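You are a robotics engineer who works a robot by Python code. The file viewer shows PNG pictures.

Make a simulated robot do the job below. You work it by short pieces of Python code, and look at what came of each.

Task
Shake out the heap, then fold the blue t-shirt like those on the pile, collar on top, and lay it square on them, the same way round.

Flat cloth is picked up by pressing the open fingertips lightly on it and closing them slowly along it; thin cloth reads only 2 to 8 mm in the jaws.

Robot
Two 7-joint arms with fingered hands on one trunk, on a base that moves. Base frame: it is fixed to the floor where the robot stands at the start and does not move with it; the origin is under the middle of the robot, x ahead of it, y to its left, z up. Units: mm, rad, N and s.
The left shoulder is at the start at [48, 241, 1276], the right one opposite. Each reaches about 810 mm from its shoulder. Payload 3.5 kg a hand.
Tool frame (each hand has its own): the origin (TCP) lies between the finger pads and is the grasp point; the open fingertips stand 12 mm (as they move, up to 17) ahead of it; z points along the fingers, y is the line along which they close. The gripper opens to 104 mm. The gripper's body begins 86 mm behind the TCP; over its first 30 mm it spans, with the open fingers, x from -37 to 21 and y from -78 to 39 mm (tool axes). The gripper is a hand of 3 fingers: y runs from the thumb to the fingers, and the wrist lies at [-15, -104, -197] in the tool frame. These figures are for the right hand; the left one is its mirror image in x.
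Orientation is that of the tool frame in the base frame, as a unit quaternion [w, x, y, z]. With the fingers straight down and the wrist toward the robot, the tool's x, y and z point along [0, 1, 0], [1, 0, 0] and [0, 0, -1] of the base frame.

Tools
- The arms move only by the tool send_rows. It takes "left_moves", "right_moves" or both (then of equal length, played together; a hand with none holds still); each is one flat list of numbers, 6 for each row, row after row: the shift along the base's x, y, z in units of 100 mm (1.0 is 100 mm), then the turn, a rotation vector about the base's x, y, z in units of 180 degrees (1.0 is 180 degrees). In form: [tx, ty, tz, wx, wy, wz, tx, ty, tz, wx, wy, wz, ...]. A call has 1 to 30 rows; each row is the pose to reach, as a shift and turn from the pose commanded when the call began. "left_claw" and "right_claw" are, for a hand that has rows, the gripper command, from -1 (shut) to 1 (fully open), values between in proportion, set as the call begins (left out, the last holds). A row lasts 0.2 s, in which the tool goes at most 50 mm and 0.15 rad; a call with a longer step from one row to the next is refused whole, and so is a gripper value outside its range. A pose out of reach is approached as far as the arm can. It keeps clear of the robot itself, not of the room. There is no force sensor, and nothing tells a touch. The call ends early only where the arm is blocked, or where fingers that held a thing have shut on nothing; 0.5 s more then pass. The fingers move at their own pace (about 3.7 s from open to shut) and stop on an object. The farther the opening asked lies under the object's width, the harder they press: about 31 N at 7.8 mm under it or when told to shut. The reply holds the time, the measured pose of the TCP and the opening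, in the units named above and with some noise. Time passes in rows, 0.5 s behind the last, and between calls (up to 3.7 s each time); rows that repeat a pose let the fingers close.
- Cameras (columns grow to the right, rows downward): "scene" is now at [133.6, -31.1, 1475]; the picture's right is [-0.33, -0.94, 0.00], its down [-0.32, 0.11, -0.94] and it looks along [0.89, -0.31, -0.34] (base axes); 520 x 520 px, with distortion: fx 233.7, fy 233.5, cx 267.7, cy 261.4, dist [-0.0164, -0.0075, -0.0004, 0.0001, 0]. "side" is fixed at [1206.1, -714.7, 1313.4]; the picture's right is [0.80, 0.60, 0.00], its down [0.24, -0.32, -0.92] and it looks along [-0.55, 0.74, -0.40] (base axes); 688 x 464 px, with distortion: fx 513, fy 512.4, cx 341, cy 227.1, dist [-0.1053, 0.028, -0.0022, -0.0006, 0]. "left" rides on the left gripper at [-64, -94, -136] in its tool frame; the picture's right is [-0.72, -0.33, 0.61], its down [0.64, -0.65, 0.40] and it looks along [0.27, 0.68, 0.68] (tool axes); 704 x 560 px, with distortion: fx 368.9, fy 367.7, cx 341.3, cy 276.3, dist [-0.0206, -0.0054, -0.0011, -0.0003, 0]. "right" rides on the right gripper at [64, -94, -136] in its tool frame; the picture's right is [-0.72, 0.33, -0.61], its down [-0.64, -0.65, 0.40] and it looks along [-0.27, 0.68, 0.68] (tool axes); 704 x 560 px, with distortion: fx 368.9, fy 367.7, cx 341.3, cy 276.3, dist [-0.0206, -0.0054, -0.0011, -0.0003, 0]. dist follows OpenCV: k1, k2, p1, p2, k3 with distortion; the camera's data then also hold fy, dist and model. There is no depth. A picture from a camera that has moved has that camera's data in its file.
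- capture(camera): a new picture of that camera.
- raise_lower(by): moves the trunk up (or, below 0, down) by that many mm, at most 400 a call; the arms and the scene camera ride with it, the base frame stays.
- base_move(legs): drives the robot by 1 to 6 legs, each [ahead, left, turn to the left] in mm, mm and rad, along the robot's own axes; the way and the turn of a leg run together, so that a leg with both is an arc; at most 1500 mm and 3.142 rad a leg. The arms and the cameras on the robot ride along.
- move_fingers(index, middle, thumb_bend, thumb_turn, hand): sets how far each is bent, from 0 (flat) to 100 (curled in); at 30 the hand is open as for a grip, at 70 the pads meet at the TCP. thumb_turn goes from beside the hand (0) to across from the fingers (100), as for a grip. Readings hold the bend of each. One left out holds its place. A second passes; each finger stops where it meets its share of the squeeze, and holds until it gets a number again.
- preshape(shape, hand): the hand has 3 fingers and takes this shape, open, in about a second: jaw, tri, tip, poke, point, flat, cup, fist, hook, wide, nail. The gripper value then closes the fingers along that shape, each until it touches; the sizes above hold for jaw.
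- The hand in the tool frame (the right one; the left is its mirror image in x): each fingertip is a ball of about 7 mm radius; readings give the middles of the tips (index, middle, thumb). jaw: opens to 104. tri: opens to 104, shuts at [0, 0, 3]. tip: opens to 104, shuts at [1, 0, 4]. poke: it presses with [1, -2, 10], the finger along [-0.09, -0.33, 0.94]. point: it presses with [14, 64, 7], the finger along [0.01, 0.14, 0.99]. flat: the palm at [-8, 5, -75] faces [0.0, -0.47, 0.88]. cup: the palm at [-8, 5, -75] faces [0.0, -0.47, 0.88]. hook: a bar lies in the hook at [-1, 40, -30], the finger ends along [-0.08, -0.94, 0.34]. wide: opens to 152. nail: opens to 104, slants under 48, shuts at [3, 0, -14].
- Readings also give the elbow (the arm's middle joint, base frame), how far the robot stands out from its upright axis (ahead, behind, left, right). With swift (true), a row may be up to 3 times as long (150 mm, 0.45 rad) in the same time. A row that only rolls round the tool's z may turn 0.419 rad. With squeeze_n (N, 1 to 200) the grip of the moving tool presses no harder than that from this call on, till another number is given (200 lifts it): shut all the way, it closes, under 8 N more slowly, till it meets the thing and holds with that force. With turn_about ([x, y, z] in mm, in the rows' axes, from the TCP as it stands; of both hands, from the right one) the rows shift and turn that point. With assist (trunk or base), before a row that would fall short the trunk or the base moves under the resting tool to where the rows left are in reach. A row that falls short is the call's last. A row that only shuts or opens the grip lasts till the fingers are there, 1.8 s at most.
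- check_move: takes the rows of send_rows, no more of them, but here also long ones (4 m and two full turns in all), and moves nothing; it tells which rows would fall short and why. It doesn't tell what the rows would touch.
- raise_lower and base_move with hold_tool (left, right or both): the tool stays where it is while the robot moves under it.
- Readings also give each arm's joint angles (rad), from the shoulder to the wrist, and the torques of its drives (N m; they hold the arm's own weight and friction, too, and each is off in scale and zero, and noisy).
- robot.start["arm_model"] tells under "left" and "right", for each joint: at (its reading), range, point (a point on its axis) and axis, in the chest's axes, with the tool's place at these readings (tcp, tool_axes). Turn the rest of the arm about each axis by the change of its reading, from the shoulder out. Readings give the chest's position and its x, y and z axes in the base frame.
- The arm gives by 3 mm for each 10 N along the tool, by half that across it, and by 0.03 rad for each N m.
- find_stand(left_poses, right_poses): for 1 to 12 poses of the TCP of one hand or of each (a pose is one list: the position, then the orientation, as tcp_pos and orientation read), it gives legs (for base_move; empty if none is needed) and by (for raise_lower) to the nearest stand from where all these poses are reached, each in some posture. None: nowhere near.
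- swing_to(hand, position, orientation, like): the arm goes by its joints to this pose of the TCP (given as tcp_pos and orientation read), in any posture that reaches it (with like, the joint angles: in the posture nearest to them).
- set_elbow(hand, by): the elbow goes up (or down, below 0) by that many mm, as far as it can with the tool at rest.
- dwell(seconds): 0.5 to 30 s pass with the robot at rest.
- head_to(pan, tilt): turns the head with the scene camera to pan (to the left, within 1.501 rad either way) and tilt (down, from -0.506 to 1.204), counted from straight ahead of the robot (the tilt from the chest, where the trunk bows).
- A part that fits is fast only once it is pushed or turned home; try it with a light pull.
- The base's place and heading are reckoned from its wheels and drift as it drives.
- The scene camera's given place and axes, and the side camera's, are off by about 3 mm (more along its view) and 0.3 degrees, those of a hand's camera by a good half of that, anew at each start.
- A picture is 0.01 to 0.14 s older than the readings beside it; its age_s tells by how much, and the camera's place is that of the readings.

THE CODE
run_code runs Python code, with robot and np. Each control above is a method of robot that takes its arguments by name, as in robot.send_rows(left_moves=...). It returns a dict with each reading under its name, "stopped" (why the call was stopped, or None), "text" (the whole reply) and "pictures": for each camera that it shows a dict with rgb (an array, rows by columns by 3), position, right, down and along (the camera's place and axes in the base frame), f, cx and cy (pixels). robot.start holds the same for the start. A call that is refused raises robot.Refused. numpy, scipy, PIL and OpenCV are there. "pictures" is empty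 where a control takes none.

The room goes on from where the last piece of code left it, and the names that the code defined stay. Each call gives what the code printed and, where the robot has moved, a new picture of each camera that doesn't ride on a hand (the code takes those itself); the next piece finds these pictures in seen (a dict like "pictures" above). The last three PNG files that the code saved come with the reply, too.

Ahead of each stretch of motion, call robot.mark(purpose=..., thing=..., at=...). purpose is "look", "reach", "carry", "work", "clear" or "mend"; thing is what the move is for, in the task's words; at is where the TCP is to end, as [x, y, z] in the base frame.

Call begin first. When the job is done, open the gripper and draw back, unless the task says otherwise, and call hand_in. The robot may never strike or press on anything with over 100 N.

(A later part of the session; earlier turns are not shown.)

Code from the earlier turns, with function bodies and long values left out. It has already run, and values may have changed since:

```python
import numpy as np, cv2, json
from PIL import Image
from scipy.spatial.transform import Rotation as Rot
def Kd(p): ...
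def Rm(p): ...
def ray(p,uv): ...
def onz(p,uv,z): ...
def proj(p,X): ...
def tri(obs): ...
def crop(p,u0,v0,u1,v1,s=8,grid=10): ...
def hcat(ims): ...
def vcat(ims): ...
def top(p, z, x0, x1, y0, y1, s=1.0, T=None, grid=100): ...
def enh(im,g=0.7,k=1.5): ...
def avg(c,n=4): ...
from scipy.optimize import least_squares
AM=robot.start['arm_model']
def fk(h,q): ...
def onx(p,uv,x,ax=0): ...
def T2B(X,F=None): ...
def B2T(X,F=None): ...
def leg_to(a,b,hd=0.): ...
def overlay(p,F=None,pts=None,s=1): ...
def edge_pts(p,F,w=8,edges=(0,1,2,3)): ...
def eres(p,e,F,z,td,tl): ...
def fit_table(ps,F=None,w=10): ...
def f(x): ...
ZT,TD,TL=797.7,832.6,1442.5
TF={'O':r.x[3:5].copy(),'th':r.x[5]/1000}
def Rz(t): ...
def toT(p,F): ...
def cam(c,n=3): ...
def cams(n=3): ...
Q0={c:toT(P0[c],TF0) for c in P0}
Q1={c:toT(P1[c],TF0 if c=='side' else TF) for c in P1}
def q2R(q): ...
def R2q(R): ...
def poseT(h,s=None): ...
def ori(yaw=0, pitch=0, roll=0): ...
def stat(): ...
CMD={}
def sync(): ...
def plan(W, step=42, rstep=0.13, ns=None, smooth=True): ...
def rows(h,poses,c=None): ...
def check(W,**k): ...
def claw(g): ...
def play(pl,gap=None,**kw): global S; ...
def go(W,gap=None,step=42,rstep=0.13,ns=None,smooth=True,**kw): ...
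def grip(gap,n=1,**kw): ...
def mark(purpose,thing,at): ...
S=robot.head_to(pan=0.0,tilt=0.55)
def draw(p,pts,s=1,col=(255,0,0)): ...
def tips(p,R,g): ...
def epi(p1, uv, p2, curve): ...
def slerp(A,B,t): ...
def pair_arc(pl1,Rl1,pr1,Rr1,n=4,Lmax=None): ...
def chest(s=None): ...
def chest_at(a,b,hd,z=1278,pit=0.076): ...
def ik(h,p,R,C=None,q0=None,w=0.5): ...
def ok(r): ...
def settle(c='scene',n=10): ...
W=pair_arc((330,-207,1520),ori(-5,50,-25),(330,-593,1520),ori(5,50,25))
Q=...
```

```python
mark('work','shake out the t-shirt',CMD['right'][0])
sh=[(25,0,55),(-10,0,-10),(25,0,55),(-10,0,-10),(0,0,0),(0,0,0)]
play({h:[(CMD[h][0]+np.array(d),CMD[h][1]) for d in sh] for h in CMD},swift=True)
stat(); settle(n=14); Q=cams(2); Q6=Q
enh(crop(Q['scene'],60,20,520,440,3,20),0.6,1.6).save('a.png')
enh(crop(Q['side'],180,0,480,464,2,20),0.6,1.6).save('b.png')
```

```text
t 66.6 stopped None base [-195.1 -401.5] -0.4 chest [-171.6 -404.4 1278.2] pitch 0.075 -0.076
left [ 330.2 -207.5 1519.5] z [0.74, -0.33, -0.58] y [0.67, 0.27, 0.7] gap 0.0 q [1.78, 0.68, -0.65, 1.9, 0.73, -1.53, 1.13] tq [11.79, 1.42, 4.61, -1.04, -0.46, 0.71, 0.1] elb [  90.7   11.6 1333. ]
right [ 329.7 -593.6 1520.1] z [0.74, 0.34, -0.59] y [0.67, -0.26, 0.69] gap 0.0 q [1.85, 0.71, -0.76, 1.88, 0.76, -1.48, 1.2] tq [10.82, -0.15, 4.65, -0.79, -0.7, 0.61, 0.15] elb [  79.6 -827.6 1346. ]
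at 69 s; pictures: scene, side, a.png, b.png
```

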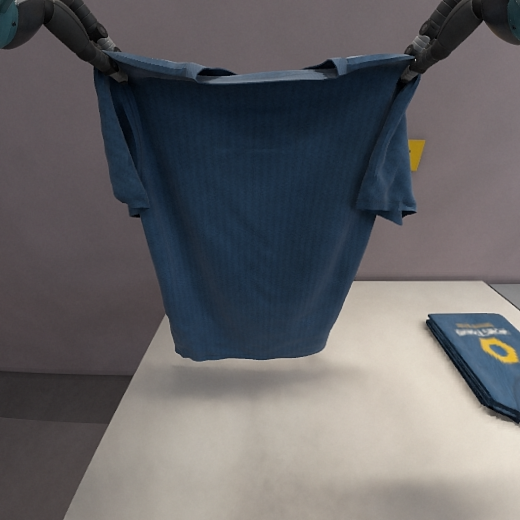

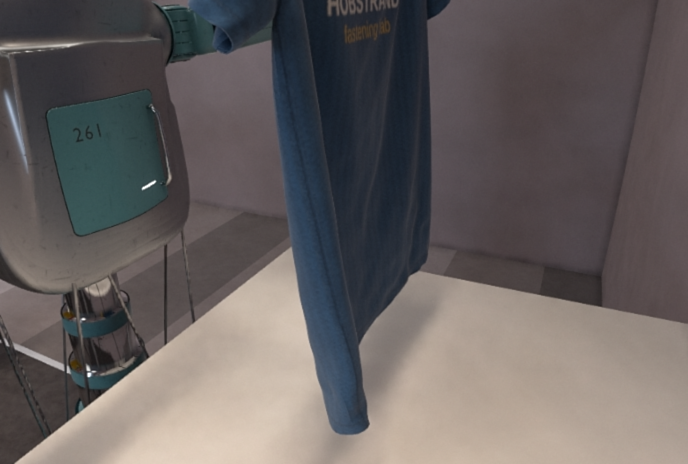

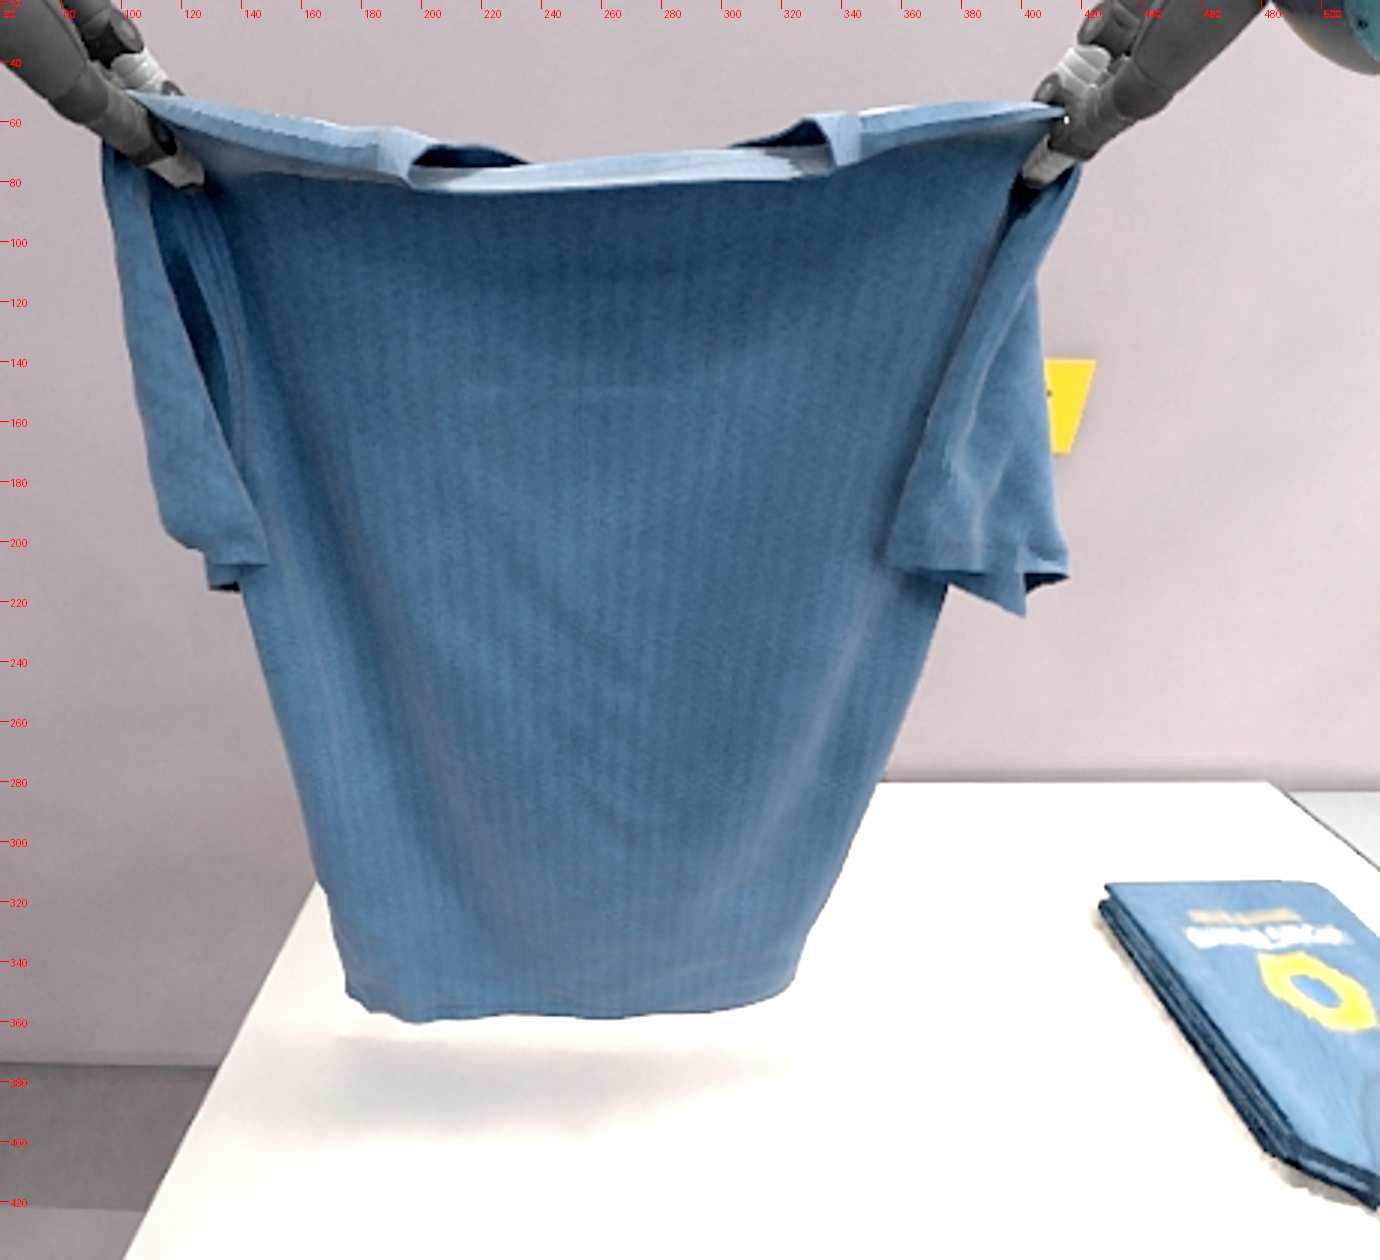

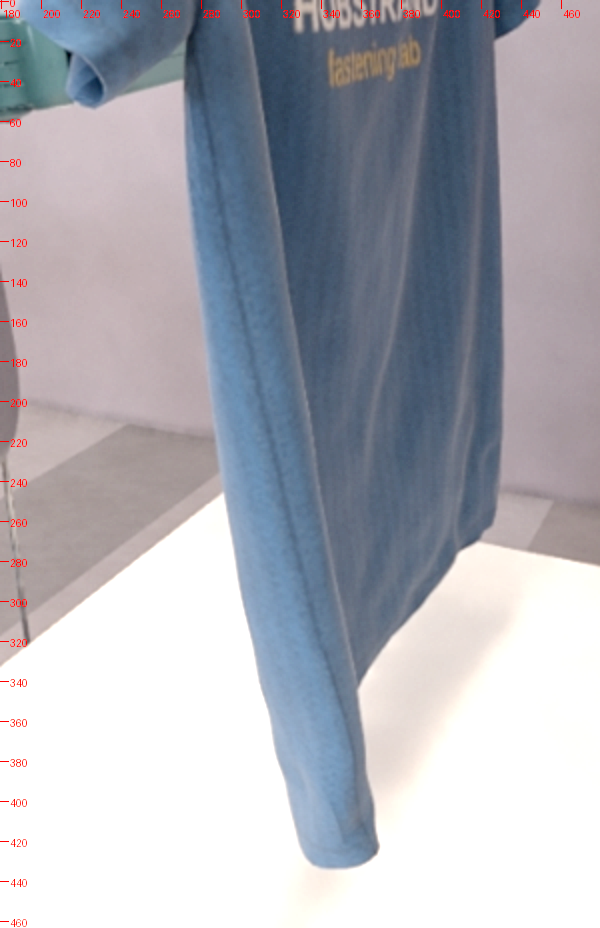

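```python
print('hem R',tri([(Q['scene'],(323,347)),(Q['side'],(362,430))]))
print('hem L',tri([(Q['scene'],(175,349)),(Q['side'],(425,263))]))
print('pile FL',tri([(Q0['scene'],(323.5,289)),(Q6['scene'],(427.7,314.3))]))
print('pile FR',tri([(Q0['scene'],(354.5,278.7)),(Q6['scene'],(498,313.5))]))
print('pile NL',tri([(Q0['scene'],(368,313)),(Q6['scene'],(487,399))]))
print('hex',tri([(Q0['scene'],(360.6,293.6)),(Q6['scene'],(499,350)),(Q1['right'],(482,470))]))
hcat([top(Q0['scene'],845,150,700,-1350,-850,1.2,grid=50),top(Q6['scene'],845,150,700,-1350,-850,1.2,grid=50)]).save('a.png')
hcat([top(Q1['right'],845,150,700,-1350,-850,1.2,grid=50),top(Q1['scene'],845,150,700,-1350,-850,1.2,grid=50)]).save('b.png')
```

```text
hem R (array([ 400.1, -561.1,  885.2]), [13.71685748649043, 13.716857486490321])
hem L (array([ 365.1, -146.7,  899.8]), [4.06253548405865, 4.062535484058575])
pile FL (array([ 553.4, -991.4,  849.9]), [0.06105397849530103, 0.06105397849527557])
pile FR (array([  532.9, -1238.1,   867.2]), [2.1734996133018565, 2.173499613301759])
pile NL (array([ 232.3, -959.5,  866.2]), [5.504659159983434, 5.504659159983324])
hex (array([  388.6, -1120.2,   856.8]), [1.609271844362184, 1.1078265354527181, 0.9173185162249202])
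at 69 s; pictures: a.png, b.png
```

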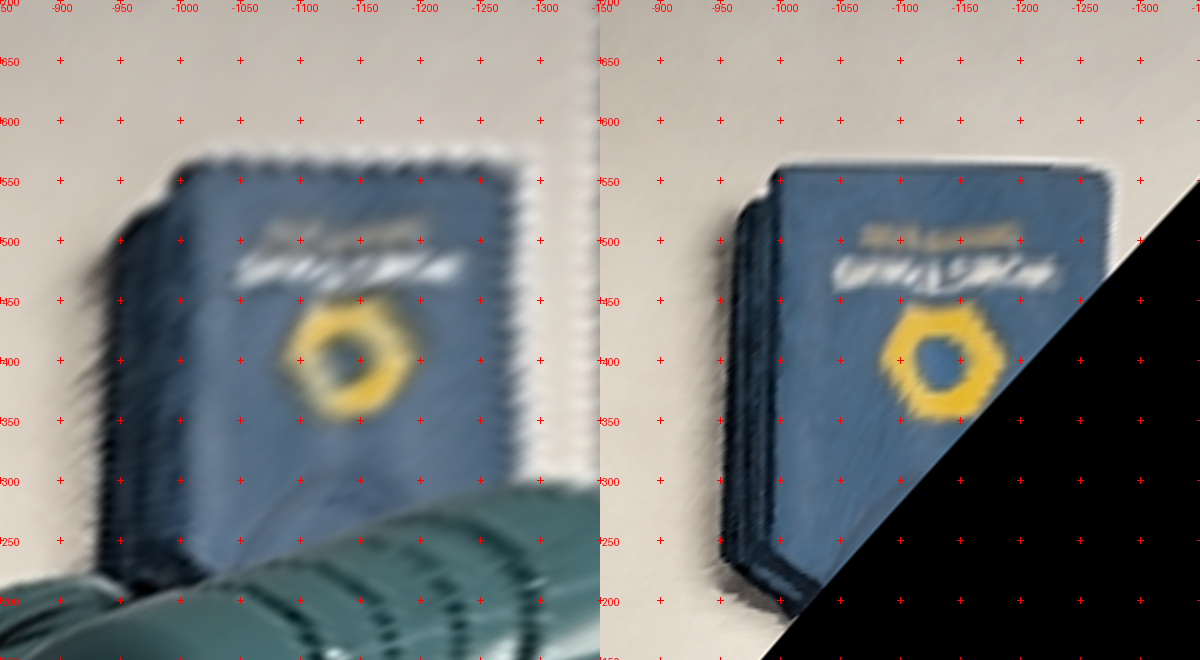

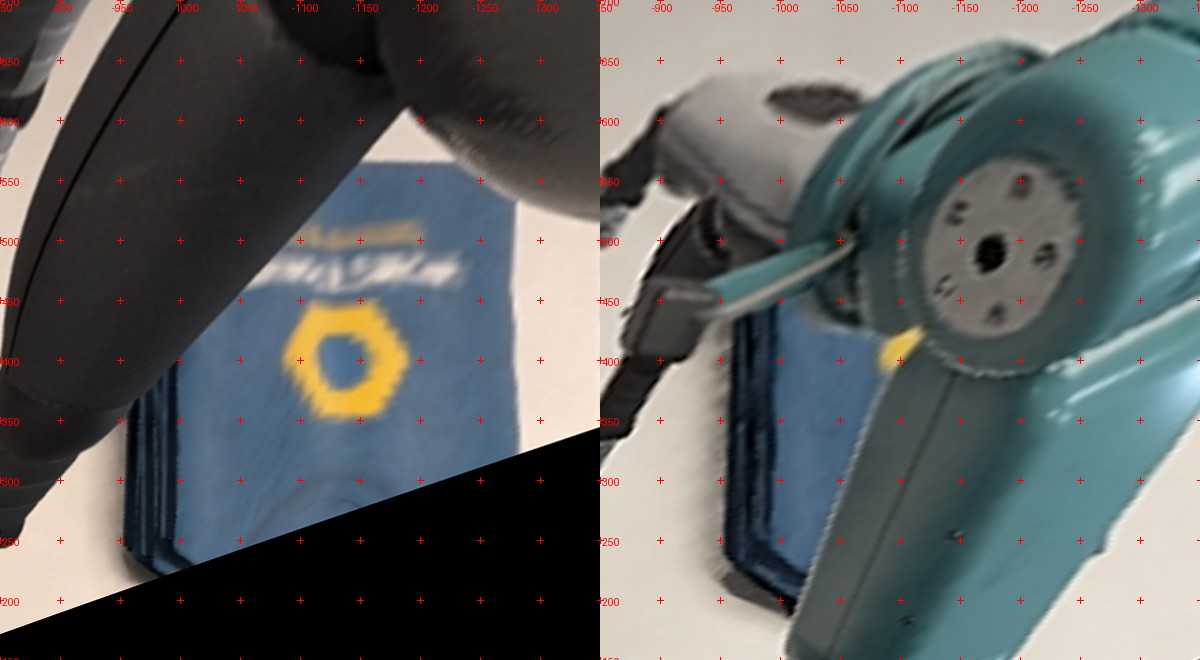

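```python
def segd(a,b,c,d,n=8):
    t=np.linspace(0,1,n)[:,None]; A=a+(b-a)*t; B=c+(d-c)*t
    return np.min(np.linalg.norm(A[:,None]-B[None],axis=2))
def boxd(P):
    lo=np.array([-100,-150,-330.]);hi=np.array([95,150,30.]); return np.linalg.norm(np.maximum(np.maximum(lo-P,P-hi),0),axis=1)-35
def links(h,q):
    t,R,pts=fk(h,q); return [(pts[1],pts[3]),(pts[3],pts[5]),(pts[5],t-R[:,2]*70),(t-R[:,2]*70,t)]
def torso_clear(h,q):
    L=links(h,q); tt=np.linspace(0,1,6)[:,None]
    Pn=np.vstack([L[0][0]+(L[0][1]-L[0][0])*(0.6+0.4*tt)]+[a+(b-a)*tt for a,b in L[1:]]); return boxd(Pn).min()-45
def arm_clear(ql,qr): return min(segd(*x,*y) for x in links('left',ql) for y in links('right',qr))-90
QN={'left':np.array([1.0,.5,-.6,1.6,.4,-1.3,.9]),'right':np.array([1.0,.5,-.6,1.6,.4,-1.3,.9])}
def ik2(h,p,R,C,q0=None,wo=200):
    pc=C[1].T@(np.array(p,float)-C[0]); Rc=C[1].T@R; lo,hi=np.array(AM[h]['range']).T; lo=lo+.06;hi=hi-.06; lo[3]=.35
    q0=np.clip(QN[h] if q0 is None else q0,lo+.001,hi-.001)
    def f(q):
        t,Rq,_=fk(h,q); return np.concatenate([t-pc,wo*Rot.from_matrix(Rq@Rc.T).as_rotvec(),[min(0,torso_clear(h,q)-15)],0.5*(q-q0)])
    r=least_squares(f,q0,bounds=(lo,hi),max_nfev=25); return r.x,np.linalg.norm(r.fun[:7])
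import time; t0=time.time()
ac=250
for phi in(30,50,65):
  for z,zc,pit in((1400,1278,50),(1100,1278,35),(820,1200,20)):
    C=chest_at(-200,0,phi,zc); o=[]
    for db in(0,80,160,240,320,400,480):
        ql,el=ik2('left',(ac-193,db,z),ori(55,pit-15,-10),C); qr,er=ik2('right',(ac+193,db,z),ori(65,pit,-10),C)
        o.append('%d:(%d,%d,%d)'%(db,el,er,arm_clear(ql,qr)))
    print(phi,z,' '.join(o))
print(time.time()-t0)
```

```text
30 1400 0:(41,0,148) 80:(18,0,176) 160:(0,0,211) 240:(0,0,263) 320:(0,0,263) 400:(0,0,263) 480:(0,46,242)
30 1100 0:(104,0,80) 80:(74,0,97) 160:(50,0,164) 240:(25,0,233) 320:(28,0,245) 400:(26,0,248) 480:(0,45,245)
30 820 0:(76,0,186) 80:(52,0,222) 160:(22,0,252) 240:(0,0,267) 320:(0,3,257) 400:(0,52,245) 480:(0,107,238)
50 1400 0:(39,0,103) 80:(0,0,144) 160:(0,0,185) 240:(0,0,233) 320:(0,0,263) 400:(0,0,263) 480:(0,0,263)
50 1100 0:(137,0,77) 80:(97,0,81) 160:(60,0,131) 240:(22,0,184) 320:(0,0,248) 400:(0,0,265) 480:(0,0,265)
50 820 0:(99,0,156) 80:(62,0,187) 160:(23,0,213) 240:(0,0,263) 320:(0,0,268) 400:(0,0,268) 480:(0,32,257)
65 1400 0:(46,0,63) 80:(1,0,97) 160:(0,0,160) 240:(0,0,204) 320:(0,0,254) 400:(0,0,263) 480:(0,0,263)
65 1100 0:(158,0,73) 80:(114,0,77) 160:(71,0,112) 240:(27,0,148) 320:(0,0,199) 400:(0,0,265) 480:(0,0,265)
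65 820 0:(95,0,130) 80:(76,0,154) 160:(37,0,191) 240:(0,0,223) 320:(0,0,268) 400:(0,0,268) 480:(0,0,268)
11.129966497421265
at 69 s; pictures: none, as the robot has not moved
```

```python
for phi,ab in((50,-240),(60,-240)):
  C=chest_at(ab,0,phi,1278); print('phi',phi)
  for z,dbs in((1470,(120,180)),(1080,(220,270,320)),(822,(450,500))):
    for db in dbs:
        print(' L',z,db,[(o,round(ik2('left',(ac-193,db,z),ori(*o),C)[1])) for o in((55,20,-10),(45,20,-40),(55,35,-25),(70,20,-50),(45,5,-10))])
  for z,dbs in((1080,(520,570)),(822,(420,460,500))):
    for db in dbs:
        print(' R',z,db,[(o,round(ik2('right',(ac+193,db,z),ori(*o),C)[1])) for o in((65,50,-10),(55,50,0),(55,35,-10),(50,45,-20))])
```

```text
phi 50
 L 1470 120 [((55, 20, -10), 0), ((45, 20, -40), 0), ((55, 35, -25), 0), ((70, 20, -50), 0), ((45, 5, -10), 0)]
 L 1470 180 [((55, 20, -10), 0), ((45, 20, -40), 0), ((55, 35, -25), 0), ((70, 20, -50), 0), ((45, 5, -10), 0)]
 L 1080 220 [((55, 20, -10), 15), ((45, 20, -40), 4), ((55, 35, -25), 36), ((70, 20, -50), 32), ((45, 5, -10), 0)]
 L 1080 270 [((55, 20, -10), 0), ((45, 20, -40), 0), ((55, 35, -25), 10), ((70, 20, -50), 7), ((45, 5, -10), 0)]
 L 1080 320 [((55, 20, -10), 0), ((45, 20, -40), 0), ((55, 35, -25), 0), ((70, 20, -50), 0), ((45, 5, -10), 0)]
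 L 822 450 [((55, 20, -10), 0), ((45, 20, -40), 0), ((55, 35, -25), 0), ((70, 20, -50), 0), ((45, 5, -10), 0)]
 L 822 500 [((55, 20, -10), 0), ((45, 20, -40), 0), ((55, 35, -25), 0), ((70, 20, -50), 0), ((45, 5, -10), 0)]
 R 1080 520 [((65, 50, -10), 18), ((55, 50, 0), 12), ((55, 35, -10), 18), ((50, 45, -20), 13)]
 R 1080 570 [((65, 50, -10), 54), ((55, 50, 0), 51), ((55, 35, -10), 57), ((50, 45, -20), 53)]
 R 822 420 [((65, 50, -10), 62), ((55, 50, 0), 57), ((55, 35, -10), 43), ((50, 45, -20), 49)]
 R 822 460 [((65, 50, -10), 83), ((55, 50, 0), 79), ((55, 35, -10), 68), ((50, 45, -20), 73)]
 R 822 500 [((65, 50, -10), 106), ((55, 50, 0), 104), ((55, 35, -10), 94), ((50, 45, -20), 99)]
phi 60
 L 1470 120 [((55, 20, -10), 0), ((45, 20, -40), 0), ((55, 35, -25), 0), ((70, 20, -50), 0), ((45, 5, -10), 0)]
 L 1470 180 [((55, 20, -10), 0), ((45, 20, -40), 0), ((55, 35, -25), 0), ((70, 20, -50), 0), ((45, 5, -10), 0)]
 L 1080 220 [((55, 20, -10), 23), ((45, 20, -40), 2), ((55, 35, -25), 42), ((70, 20, -50), 35), ((45, 5, -10), 0)]
 L 1080 270 [((55, 20, -10), 0), ((45, 20, -40), 0), ((55, 35, -25), 13), ((70, 20, -50), 8), ((45, 5, -10), 0)]
 L 1080 320 [((55, 20, -10), 0), ((45, 20, -40), 0), ((55, 35, -25), 0), ((70, 20, -50), 0), ((45, 5, -10), 0)]
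 L 822 450 [((55, 20, -10), 0), ((45, 20, -40), 0), ((55, 35, -25), 0), ((70, 20, -50), 0), ((45, 5, -10), 0)]
 L 822 500 [((55, 20, -10), 0), ((45, 20, -40), 0), ((55, 35, -25), 0), ((70, 20, -50), 0), ((45, 5, -10), 0)]
 R 1080 520 [((65, 50, -10), 0), ((55, 50, 0), 0), ((55, 35, -10), 0), ((50, 45, -20), 0)]
 R 1080 570 [((65, 50, -10), 15), ((55, 50, 0), 10), ((55, 35, -10), 17), ((50, 45, -20), 12)]
 R 822 420 [((65, 50, -10), 35), ((55, 50, 0), 29), ((55, 35, -10), 10), ((50, 45, -20), 18)]
 R 822 460 [((65, 50, -10), 54), ((55, 50, 0), 49), ((55, 35, -10), 34), ((50, 45, -20), 41)]
 R 822 500 [((65, 50, -10), 75), ((55, 50, 0), 71), ((55, 35, -10), 59), ((50, 45, -20), 65)]
at 69 s; pictures: none, as the robot has not moved
```

```python
def base_to(a,b,hd,**kw):
    global S
    leg=leg_to(a,b,np.radians(hd)); print('leg',np.round(leg,3).tolist())
    S=robot.base_move(legs=[leg],**kw)
    if S['stopped']: print(S['text'])
    sync()
mark('carry','the t-shirt, to lay it flat',(443,-880,1450))
base_to(-230,-1060,65)
stat(); Q=cams(1)
hcat([overlay(Q['scene']['raw']),overlay(Q['right']['raw'])]).save('a.png')
```

```text
leg [-402.885, -568.325, 1.142]
t 73.6 stopped None base [ -247.1 -1072.1] 63.3 chest [ -232.  -1046.1  1278.2] pitch 0.019 -0.077
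left [-184.5 -509.2 1519.5] z [0.63, 0.51, -0.58] y [0.06, 0.72, 0.7] gap 0.0 q [1.78, 0.68, -0.65, 1.9, 0.73, -1.53, 1.13] tq [11.95, 1.06, 4.47, -1.41, -0.53, 0.76, 0.12] elb [-488.1 -626.6 1333. ]
right [ 160.8 -680.8 1519.8] z [0.03, 0.81, -0.59] y [0.53, 0.48, 0.69] gap 0.0 q [1.85, 0.7, -0.76, 1.88, 0.76, -1.48, 1.2] tq [10.54, -0.61, 4.64, -1.02, -0.63, 0.73, 0.12] elb [  258.  -1009.3  1346. ]
at 74 s; pictures: scene, side, a.png
```

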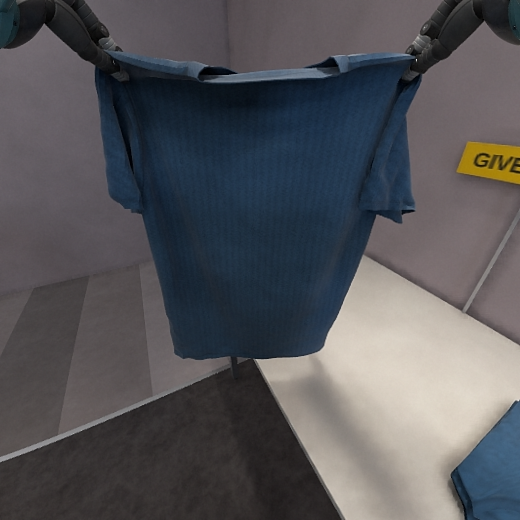

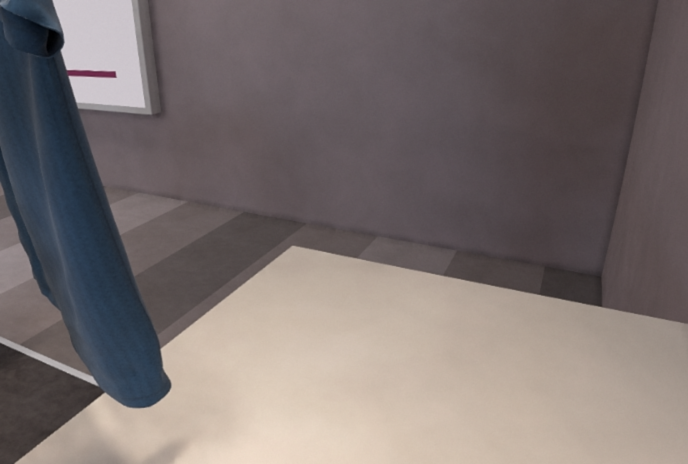

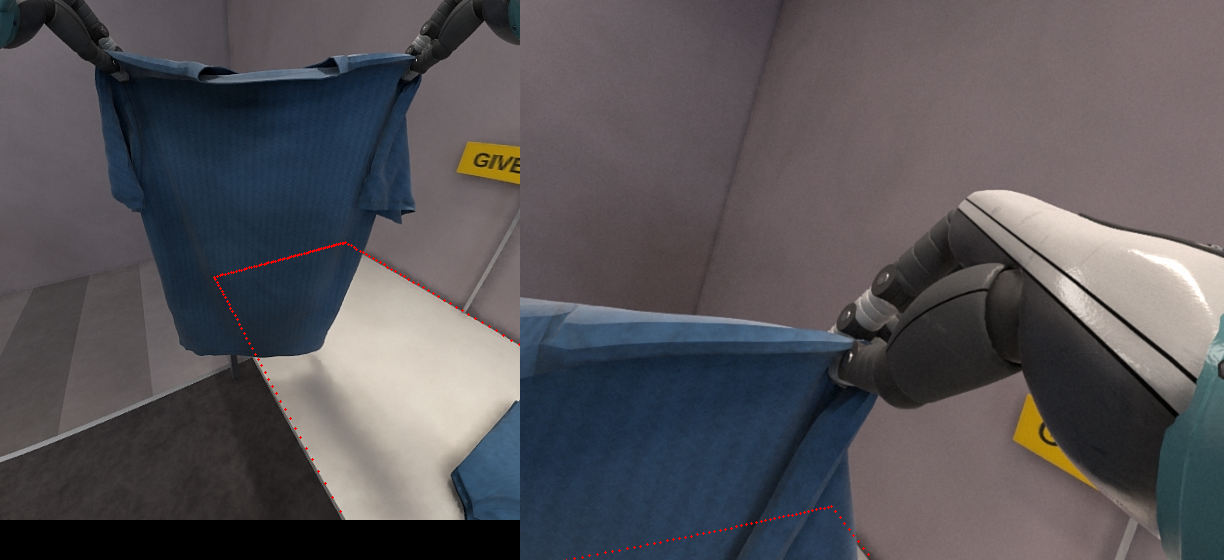

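```python
def fit_table(ps,w=10,marks=()):
    # marks: (picture, pixel, table point)
    global TF
    F=dict(TF); c0=np.array(S['robot x, y, heading'][:2]+[0.]); b0=B2T(c0)[1]
    for ww in (w,5):
        E=[edge_pts(p,F,ww) for p in ps]
        def f(x):
            G={'O':x[:2],'th':x[2]/1000}
            r=[eres(p,e,G,ZT,TD,TL) for p,e in zip(ps,E)]+[[0.03*(B2T(c0,G)[1]-b0)]]
            for p,uv,X in marks: r.append(list(3*(proj(p,T2B(X,G))[0]-uv)))
            return np.concatenate(r)
        r=least_squares(f,[*F['O'],F['th']*1000],loss='cauchy',f_scale=2)
        F={'O':r.x[:2],'th':r.x[2]/1000}
    print('table',r.x,'n',[np.bincount([i for i,_ in e],minlength=4).tolist() for e in E],'med',round(np.median(abs(r.fun)),2),'base shift',B2T(c0,F)[:2]-B2T(c0)[:2],'dth',round(np.degrees(F['th']-TF['th']),2))
    for h in CMD: CMD[h]=(B2T(T2B(CMD[h][0]),F),Rz(TF['th']-F['th'])@CMD[h][1])
    TF=F
POLE=tri([(Q6['scene'],(335.5,280)),(Q0['scene'],(262,289.5)),(Q1['left'],(561,72)),(Q1['right'],(360,177))]); print(POLE)
print(onx(Q['scene'],(464.5,312),POLE[0][0]))
fit_table([Q['scene']['raw']])
Q=cams(1); print(onx(Q['scene'],(464.5,312),POLE[0][0])); stat()
bb=B2T(S['robot x, y, heading'][:2]+[0.])[1]
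ac=250
def pairp(b,z,ol,orr,hw=193,c=None):
    c=ac if c is None else c
    return ((c-hw,b,z),ori(*ol)),((c+hw,b,z),ori(*orr))
A0=pairp(bb+195,1520,(60,25,-20),(75,45,10))
A1=pairp(bb+545,1145,(60,20,-15),(65,42,0))
A2=pairp(bb+240,1145,(45,10,-20),(65,42,0))
A3=pairp(bb+490,895,(60,15,-10),(58,32,-5))
W0=pair_arc(*A0[0],*A0[1],n=2)
r=check({'left':W0['left']+[A1[0],A2[0],A3[0]],'right':W0['right']+[A1[1],A2[1],A3[1]]})
```

```text
(array([ 827.4, -726. ,  801.2]), [4.868380246766374, 1.2277504912442043, 4.4443886655225535, 0.7069802135002873])
[ 827.4 -696.6  800.5]
table [424.9  94.5 245.7] n [[0, 33, 0, 19]] med 0.66 base shift [-4.  0.] dth 1.36
[ 827.4 -723.   803.3]
t 73.6 stopped None base [ -251.1 -1072.1] 61.9 chest [ -235.5 -1046.4  1278.2] pitch 0.019 -0.077
left [-175.3 -510.8 1519.5] z [0.64, 0.5, -0.58] y [0.08, 0.71, 0.7] gap 0.0 q [1.78, 0.68, -0.65, 1.9, 0.73, -1.53, 1.13] tq [11.95, 1.06, 4.47, -1.41, -0.53, 0.76, 0.12] elb [-481.5 -621.  1333. ]
right [ 165.9 -690.6 1519.8] z [0.05, 0.81, -0.59] y [0.55, 0.47, 0.69] gap 0.0 q [1.85, 0.7, -0.76, 1.88, 0.76, -1.48, 1.2] tq [10.54, -0.61, 4.64, -1.02, -0.63, 0.73, 0.12] elb [  255.3 -1021.3  1346. ]
54 rows: right hand would fall short: row 30 (row 30: the arm is stretched; short by 18.0 mm and 0.0 rad; the last pose is in reach with the trunk moved by -100.0 mm; with assist the robot looks for a place from which the rows are in reach)
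left fingertips at the last pose, as now bent (base frame): [[628.0, -456.0, 892.0], [612.0, -450.0, 891.0], [619.0, -462.0, 890.0]]
right fingertips at the last pose, as now bent (base frame): [[991.0, -360.0, 891.0], [1009.0, -361.0, 893.0], [998.0, -368.0, 889.0]]
at 76 s; pictures: scene, side
```

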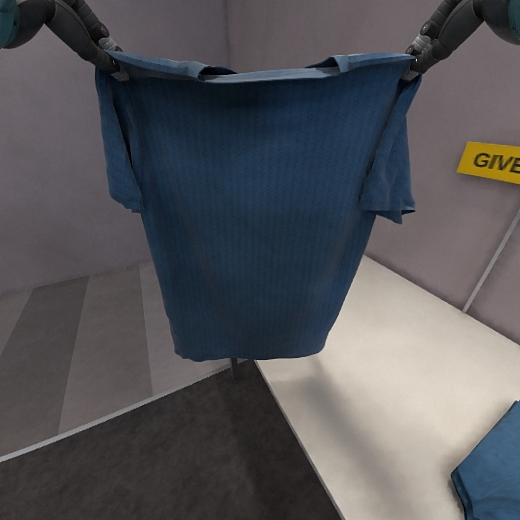

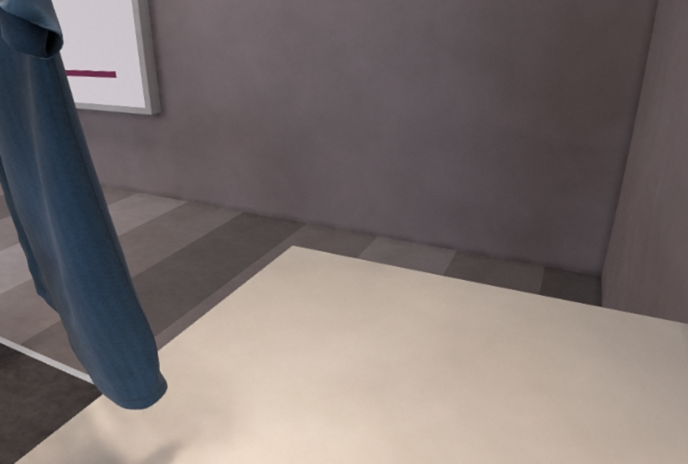

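```python
mark('carry','the t-shirt, to lay it flat',A0[1][0]-np.array([0,0,70]))
go(W0,step=32,rstep=0.1)
S=robot.head_to(pan=-0.75,tilt=0.8)
S=robot.raise_lower(by=-70); sync()
stat(); settle(); Q=cams(2); Q7=Q
Image.fromarray(Q['scene']['rgb']).resize((1040,1040),Image.BICUBIC).save('a.png')
```

```text
t 82.4 stopped None base [ -251.1 -1072.4] 61.9 chest [ -227.8 -1031.7  1208.2] pitch 0.03 -0.125
left [  56.1 -877.6 1450.7] z [0.48, 0.21, -0.85] y [0.33, 0.86, 0.4] gap 0.0 q [2.56, -0.38, -0.85, 1.18, 1.01, -2.0, 1.6] tq [5.89, 9.03, 3.86, -2.37, -0.47, 0.41, 0.15] elb [-237.4 -819.4 1425. ]
right [ 442.1 -878.  1451.6] z [0.06, 0.72, -0.69] y [0.3, 0.65, 0.7] gap 0.0 q [1.86, 0.99, -0.15, 1.13, 1.23, -1.58, -0.16] tq [7.77, -1.31, 1.37, 2.78, 0.39, 1.04, 0.17] elb [  290.6 -1102.3  1261. ]
at 85 s; pictures: scene, side, a.png
```

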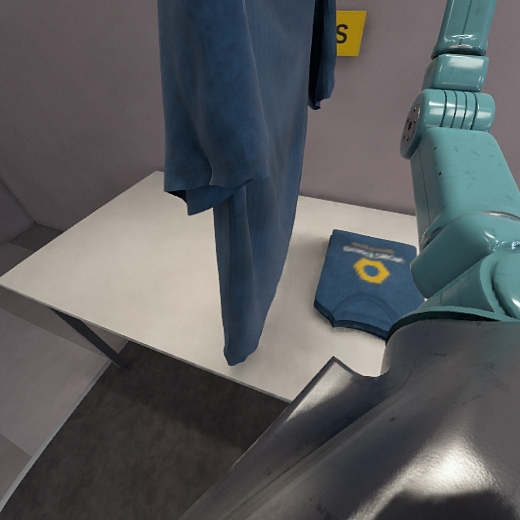

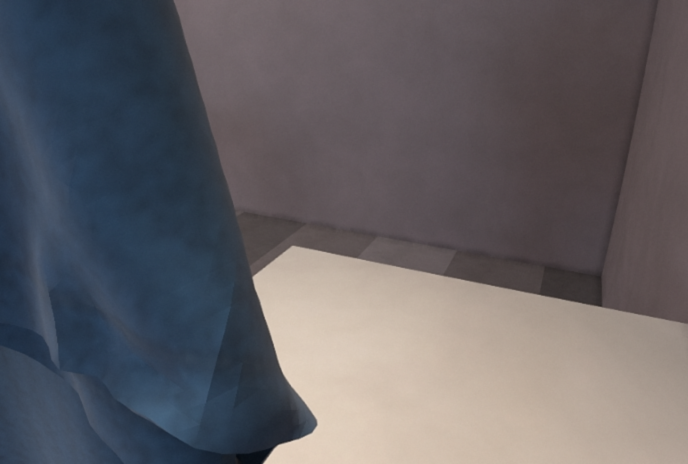

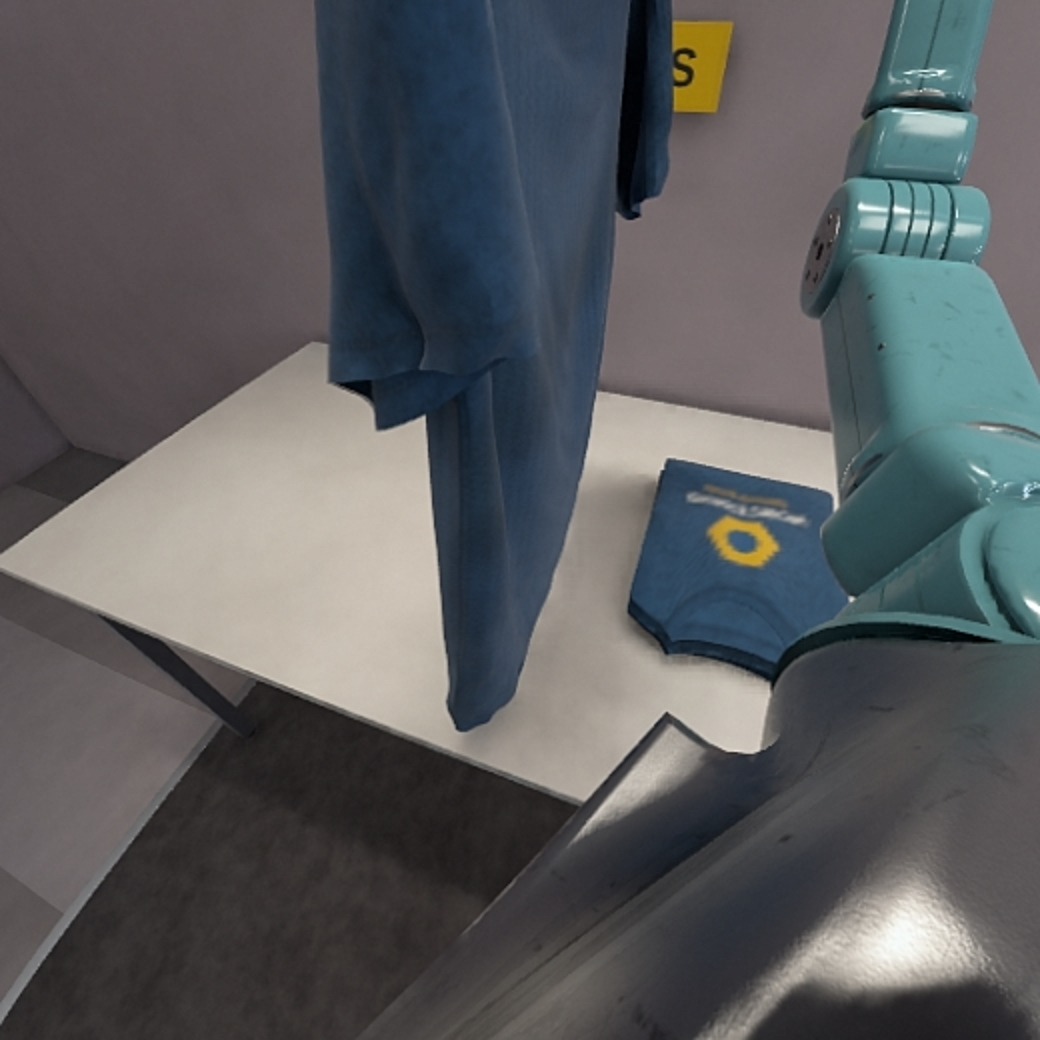

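```python
fit_table([Q['scene']['raw']]); Q=cams(3); Q7=Q
top(Q['scene'],853,150,620,-1330,-930,2,grid=50).save('a.png')
bb=B2T(S['robot x, y, heading'][:2]+[0.])[1]; print(bb,CMD['left'][0],CMD['right'][0])
A1=pairp(bb+565,1075,(60,20,-15),(65,42,0))
W={'left':[A1[0]],'right':[A1[1]]}
if ok(check(W,step=34)):
    mark('work','lay the t-shirt flat, face down',A1[1][0])
    go(W,step=34); stat()
```

```text
table [428.  101.6 242.5] n [[63, 25, 0, 43]] med 0.02 base shift [-1.2 -6.9] dth -0.18
-1079.3745036114017 [  54.2 -883.5 1450.7] [ 440.3 -882.7 1451.6]
16 rows: every row is in reach
left fingertips at the last pose, as now bent (base frame): [[614.0, -383.0, 1073.0], [599.0, -377.0, 1070.0], [605.0, -389.0, 1069.0]]
right fingertips at the last pose, as now bent (base frame): [[976.0, -288.0, 1071.0], [995.0, -286.0, 1072.0], [985.0, -295.0, 1067.0]]
t 94.2 stopped None base [ -252.2 -1079.3] 62.1 chest [ -228.9 -1038.7  1209.3] pitch 0.03 -0.124
left [  57.2 -514.3 1073.6] z [0.38, 0.17, -0.91] y [0.39, 0.86, 0.33] gap 0.0 q [1.88, 0.3, -1.8, 1.55, 0.74, -1.01, 1.73] tq [15.74, 2.32, 6.94, -1.35, -0.47, 0.05, 0.12] elb [-349.3 -620.9 1256. ]
right [ 443.3 -513.5 1073.7] z [0.28, 0.61, -0.74] y [0.31, 0.67, 0.67] gap 0.0 q [1.3, 0.36, -0.36, 0.64, 0.82, -0.41, -0.34] tq [15.54, 2.6, 2.46, 5.16, 0.15, 0.78, 0.11] elb [ 206.4 -935.5 1122. ]
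at 94 s; pictures: scene, side, a.png
```

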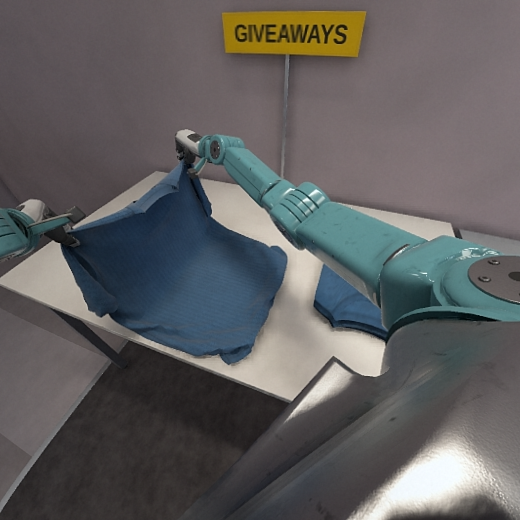

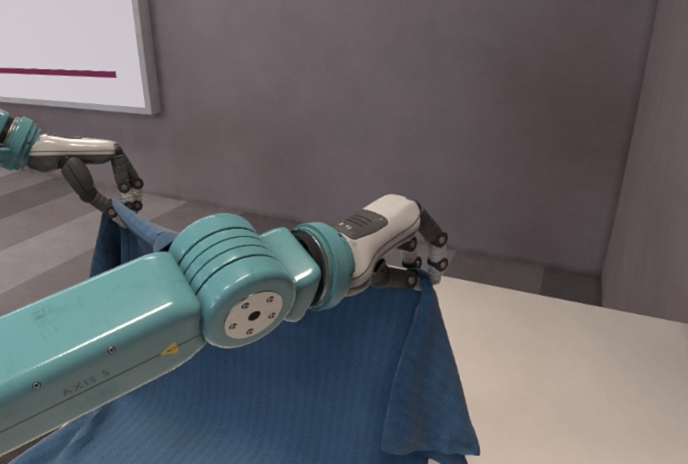

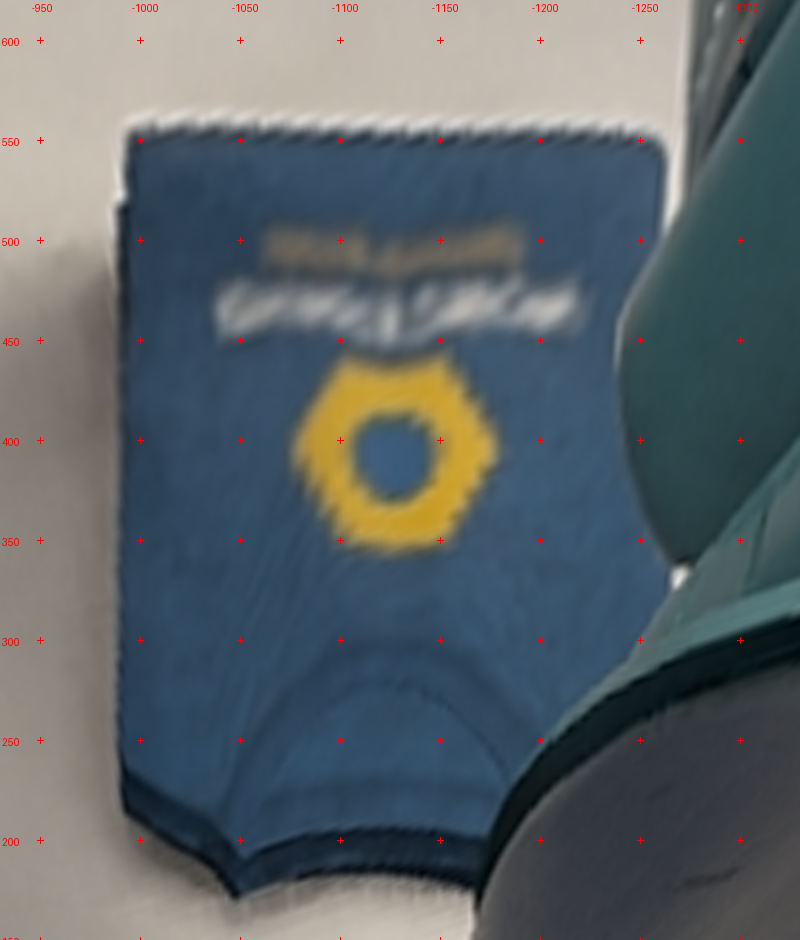

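```python
Q=cams(2)
enh(top(Q['scene'],803,-100,700,-1050,-250,1.4,grid=100),0.7,1.4).save('a.png')
hcat([Image.fromarray(Q['left']['rgb']),Image.fromarray(Q['right']['rgb'])]).save('b.png')
# second stroke, tested in the robot's own frame for the next stand
def rel_check(base,Ws,**k):
    x,y,h=S['robot x, y, heading']; c=B2T([x,y,0]); hd=h-TF['th']; dR=Rz(hd-np.radians(base[2]))
    return check({hh:[(c+dR@(np.array(p,float)-[base[0],base[1],0]),dR@R) for p,R in w] for hh,w in Ws.items()},**k)
for nb in(-790,-760):
    A3=pairp(nb+530,828,(60,15,-10),(60,32,-5))
    rel_check((-235,nb,65),{'left':[CMD['left'],A3[0]],'right':[CMD['right'],A3[1]]})
```

```text
26 rows: right hand would fall short: row 26 (row 26: the arm is stretched; short by 11.0 mm and 0.0 rad; the last pose is in reach with the trunk moved by -100.0 mm; with assist the robot looks for a place from which the rows are in reach)
left fingertips at the last pose, as now bent (base frame): [[636.0, -430.0, 825.0], [620.0, -423.0, 823.0], [626.0, -435.0, 822.0]]
right fingertips at the last pose, as now bent (base frame): [[1002.0, -354.0, 823.0], [1021.0, -354.0, 826.0], [1010.0, -362.0, 822.0]]
28 rows: right hand would fall short: row 28 (row 28: the arm is stretched; short by 11.0 mm and 0.0 rad; the last pose is in reach with the trunk moved by -100.0 mm; with assist the robot looks for a place from which the rows are in reach)
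left fingertips at the last pose, as now bent (base frame): [[636.0, -430.0, 825.0], [620.0, -423.0, 823.0], [626.0, -435.0, 822.0]]
right fingertips at the last pose, as now bent (base frame): [[1002.0, -354.0, 823.0], [1021.0, -354.0, 826.0], [1010.0, -362.0, 822.0]]
at 98 s; pictures: scene, side, a.png, b.png
```

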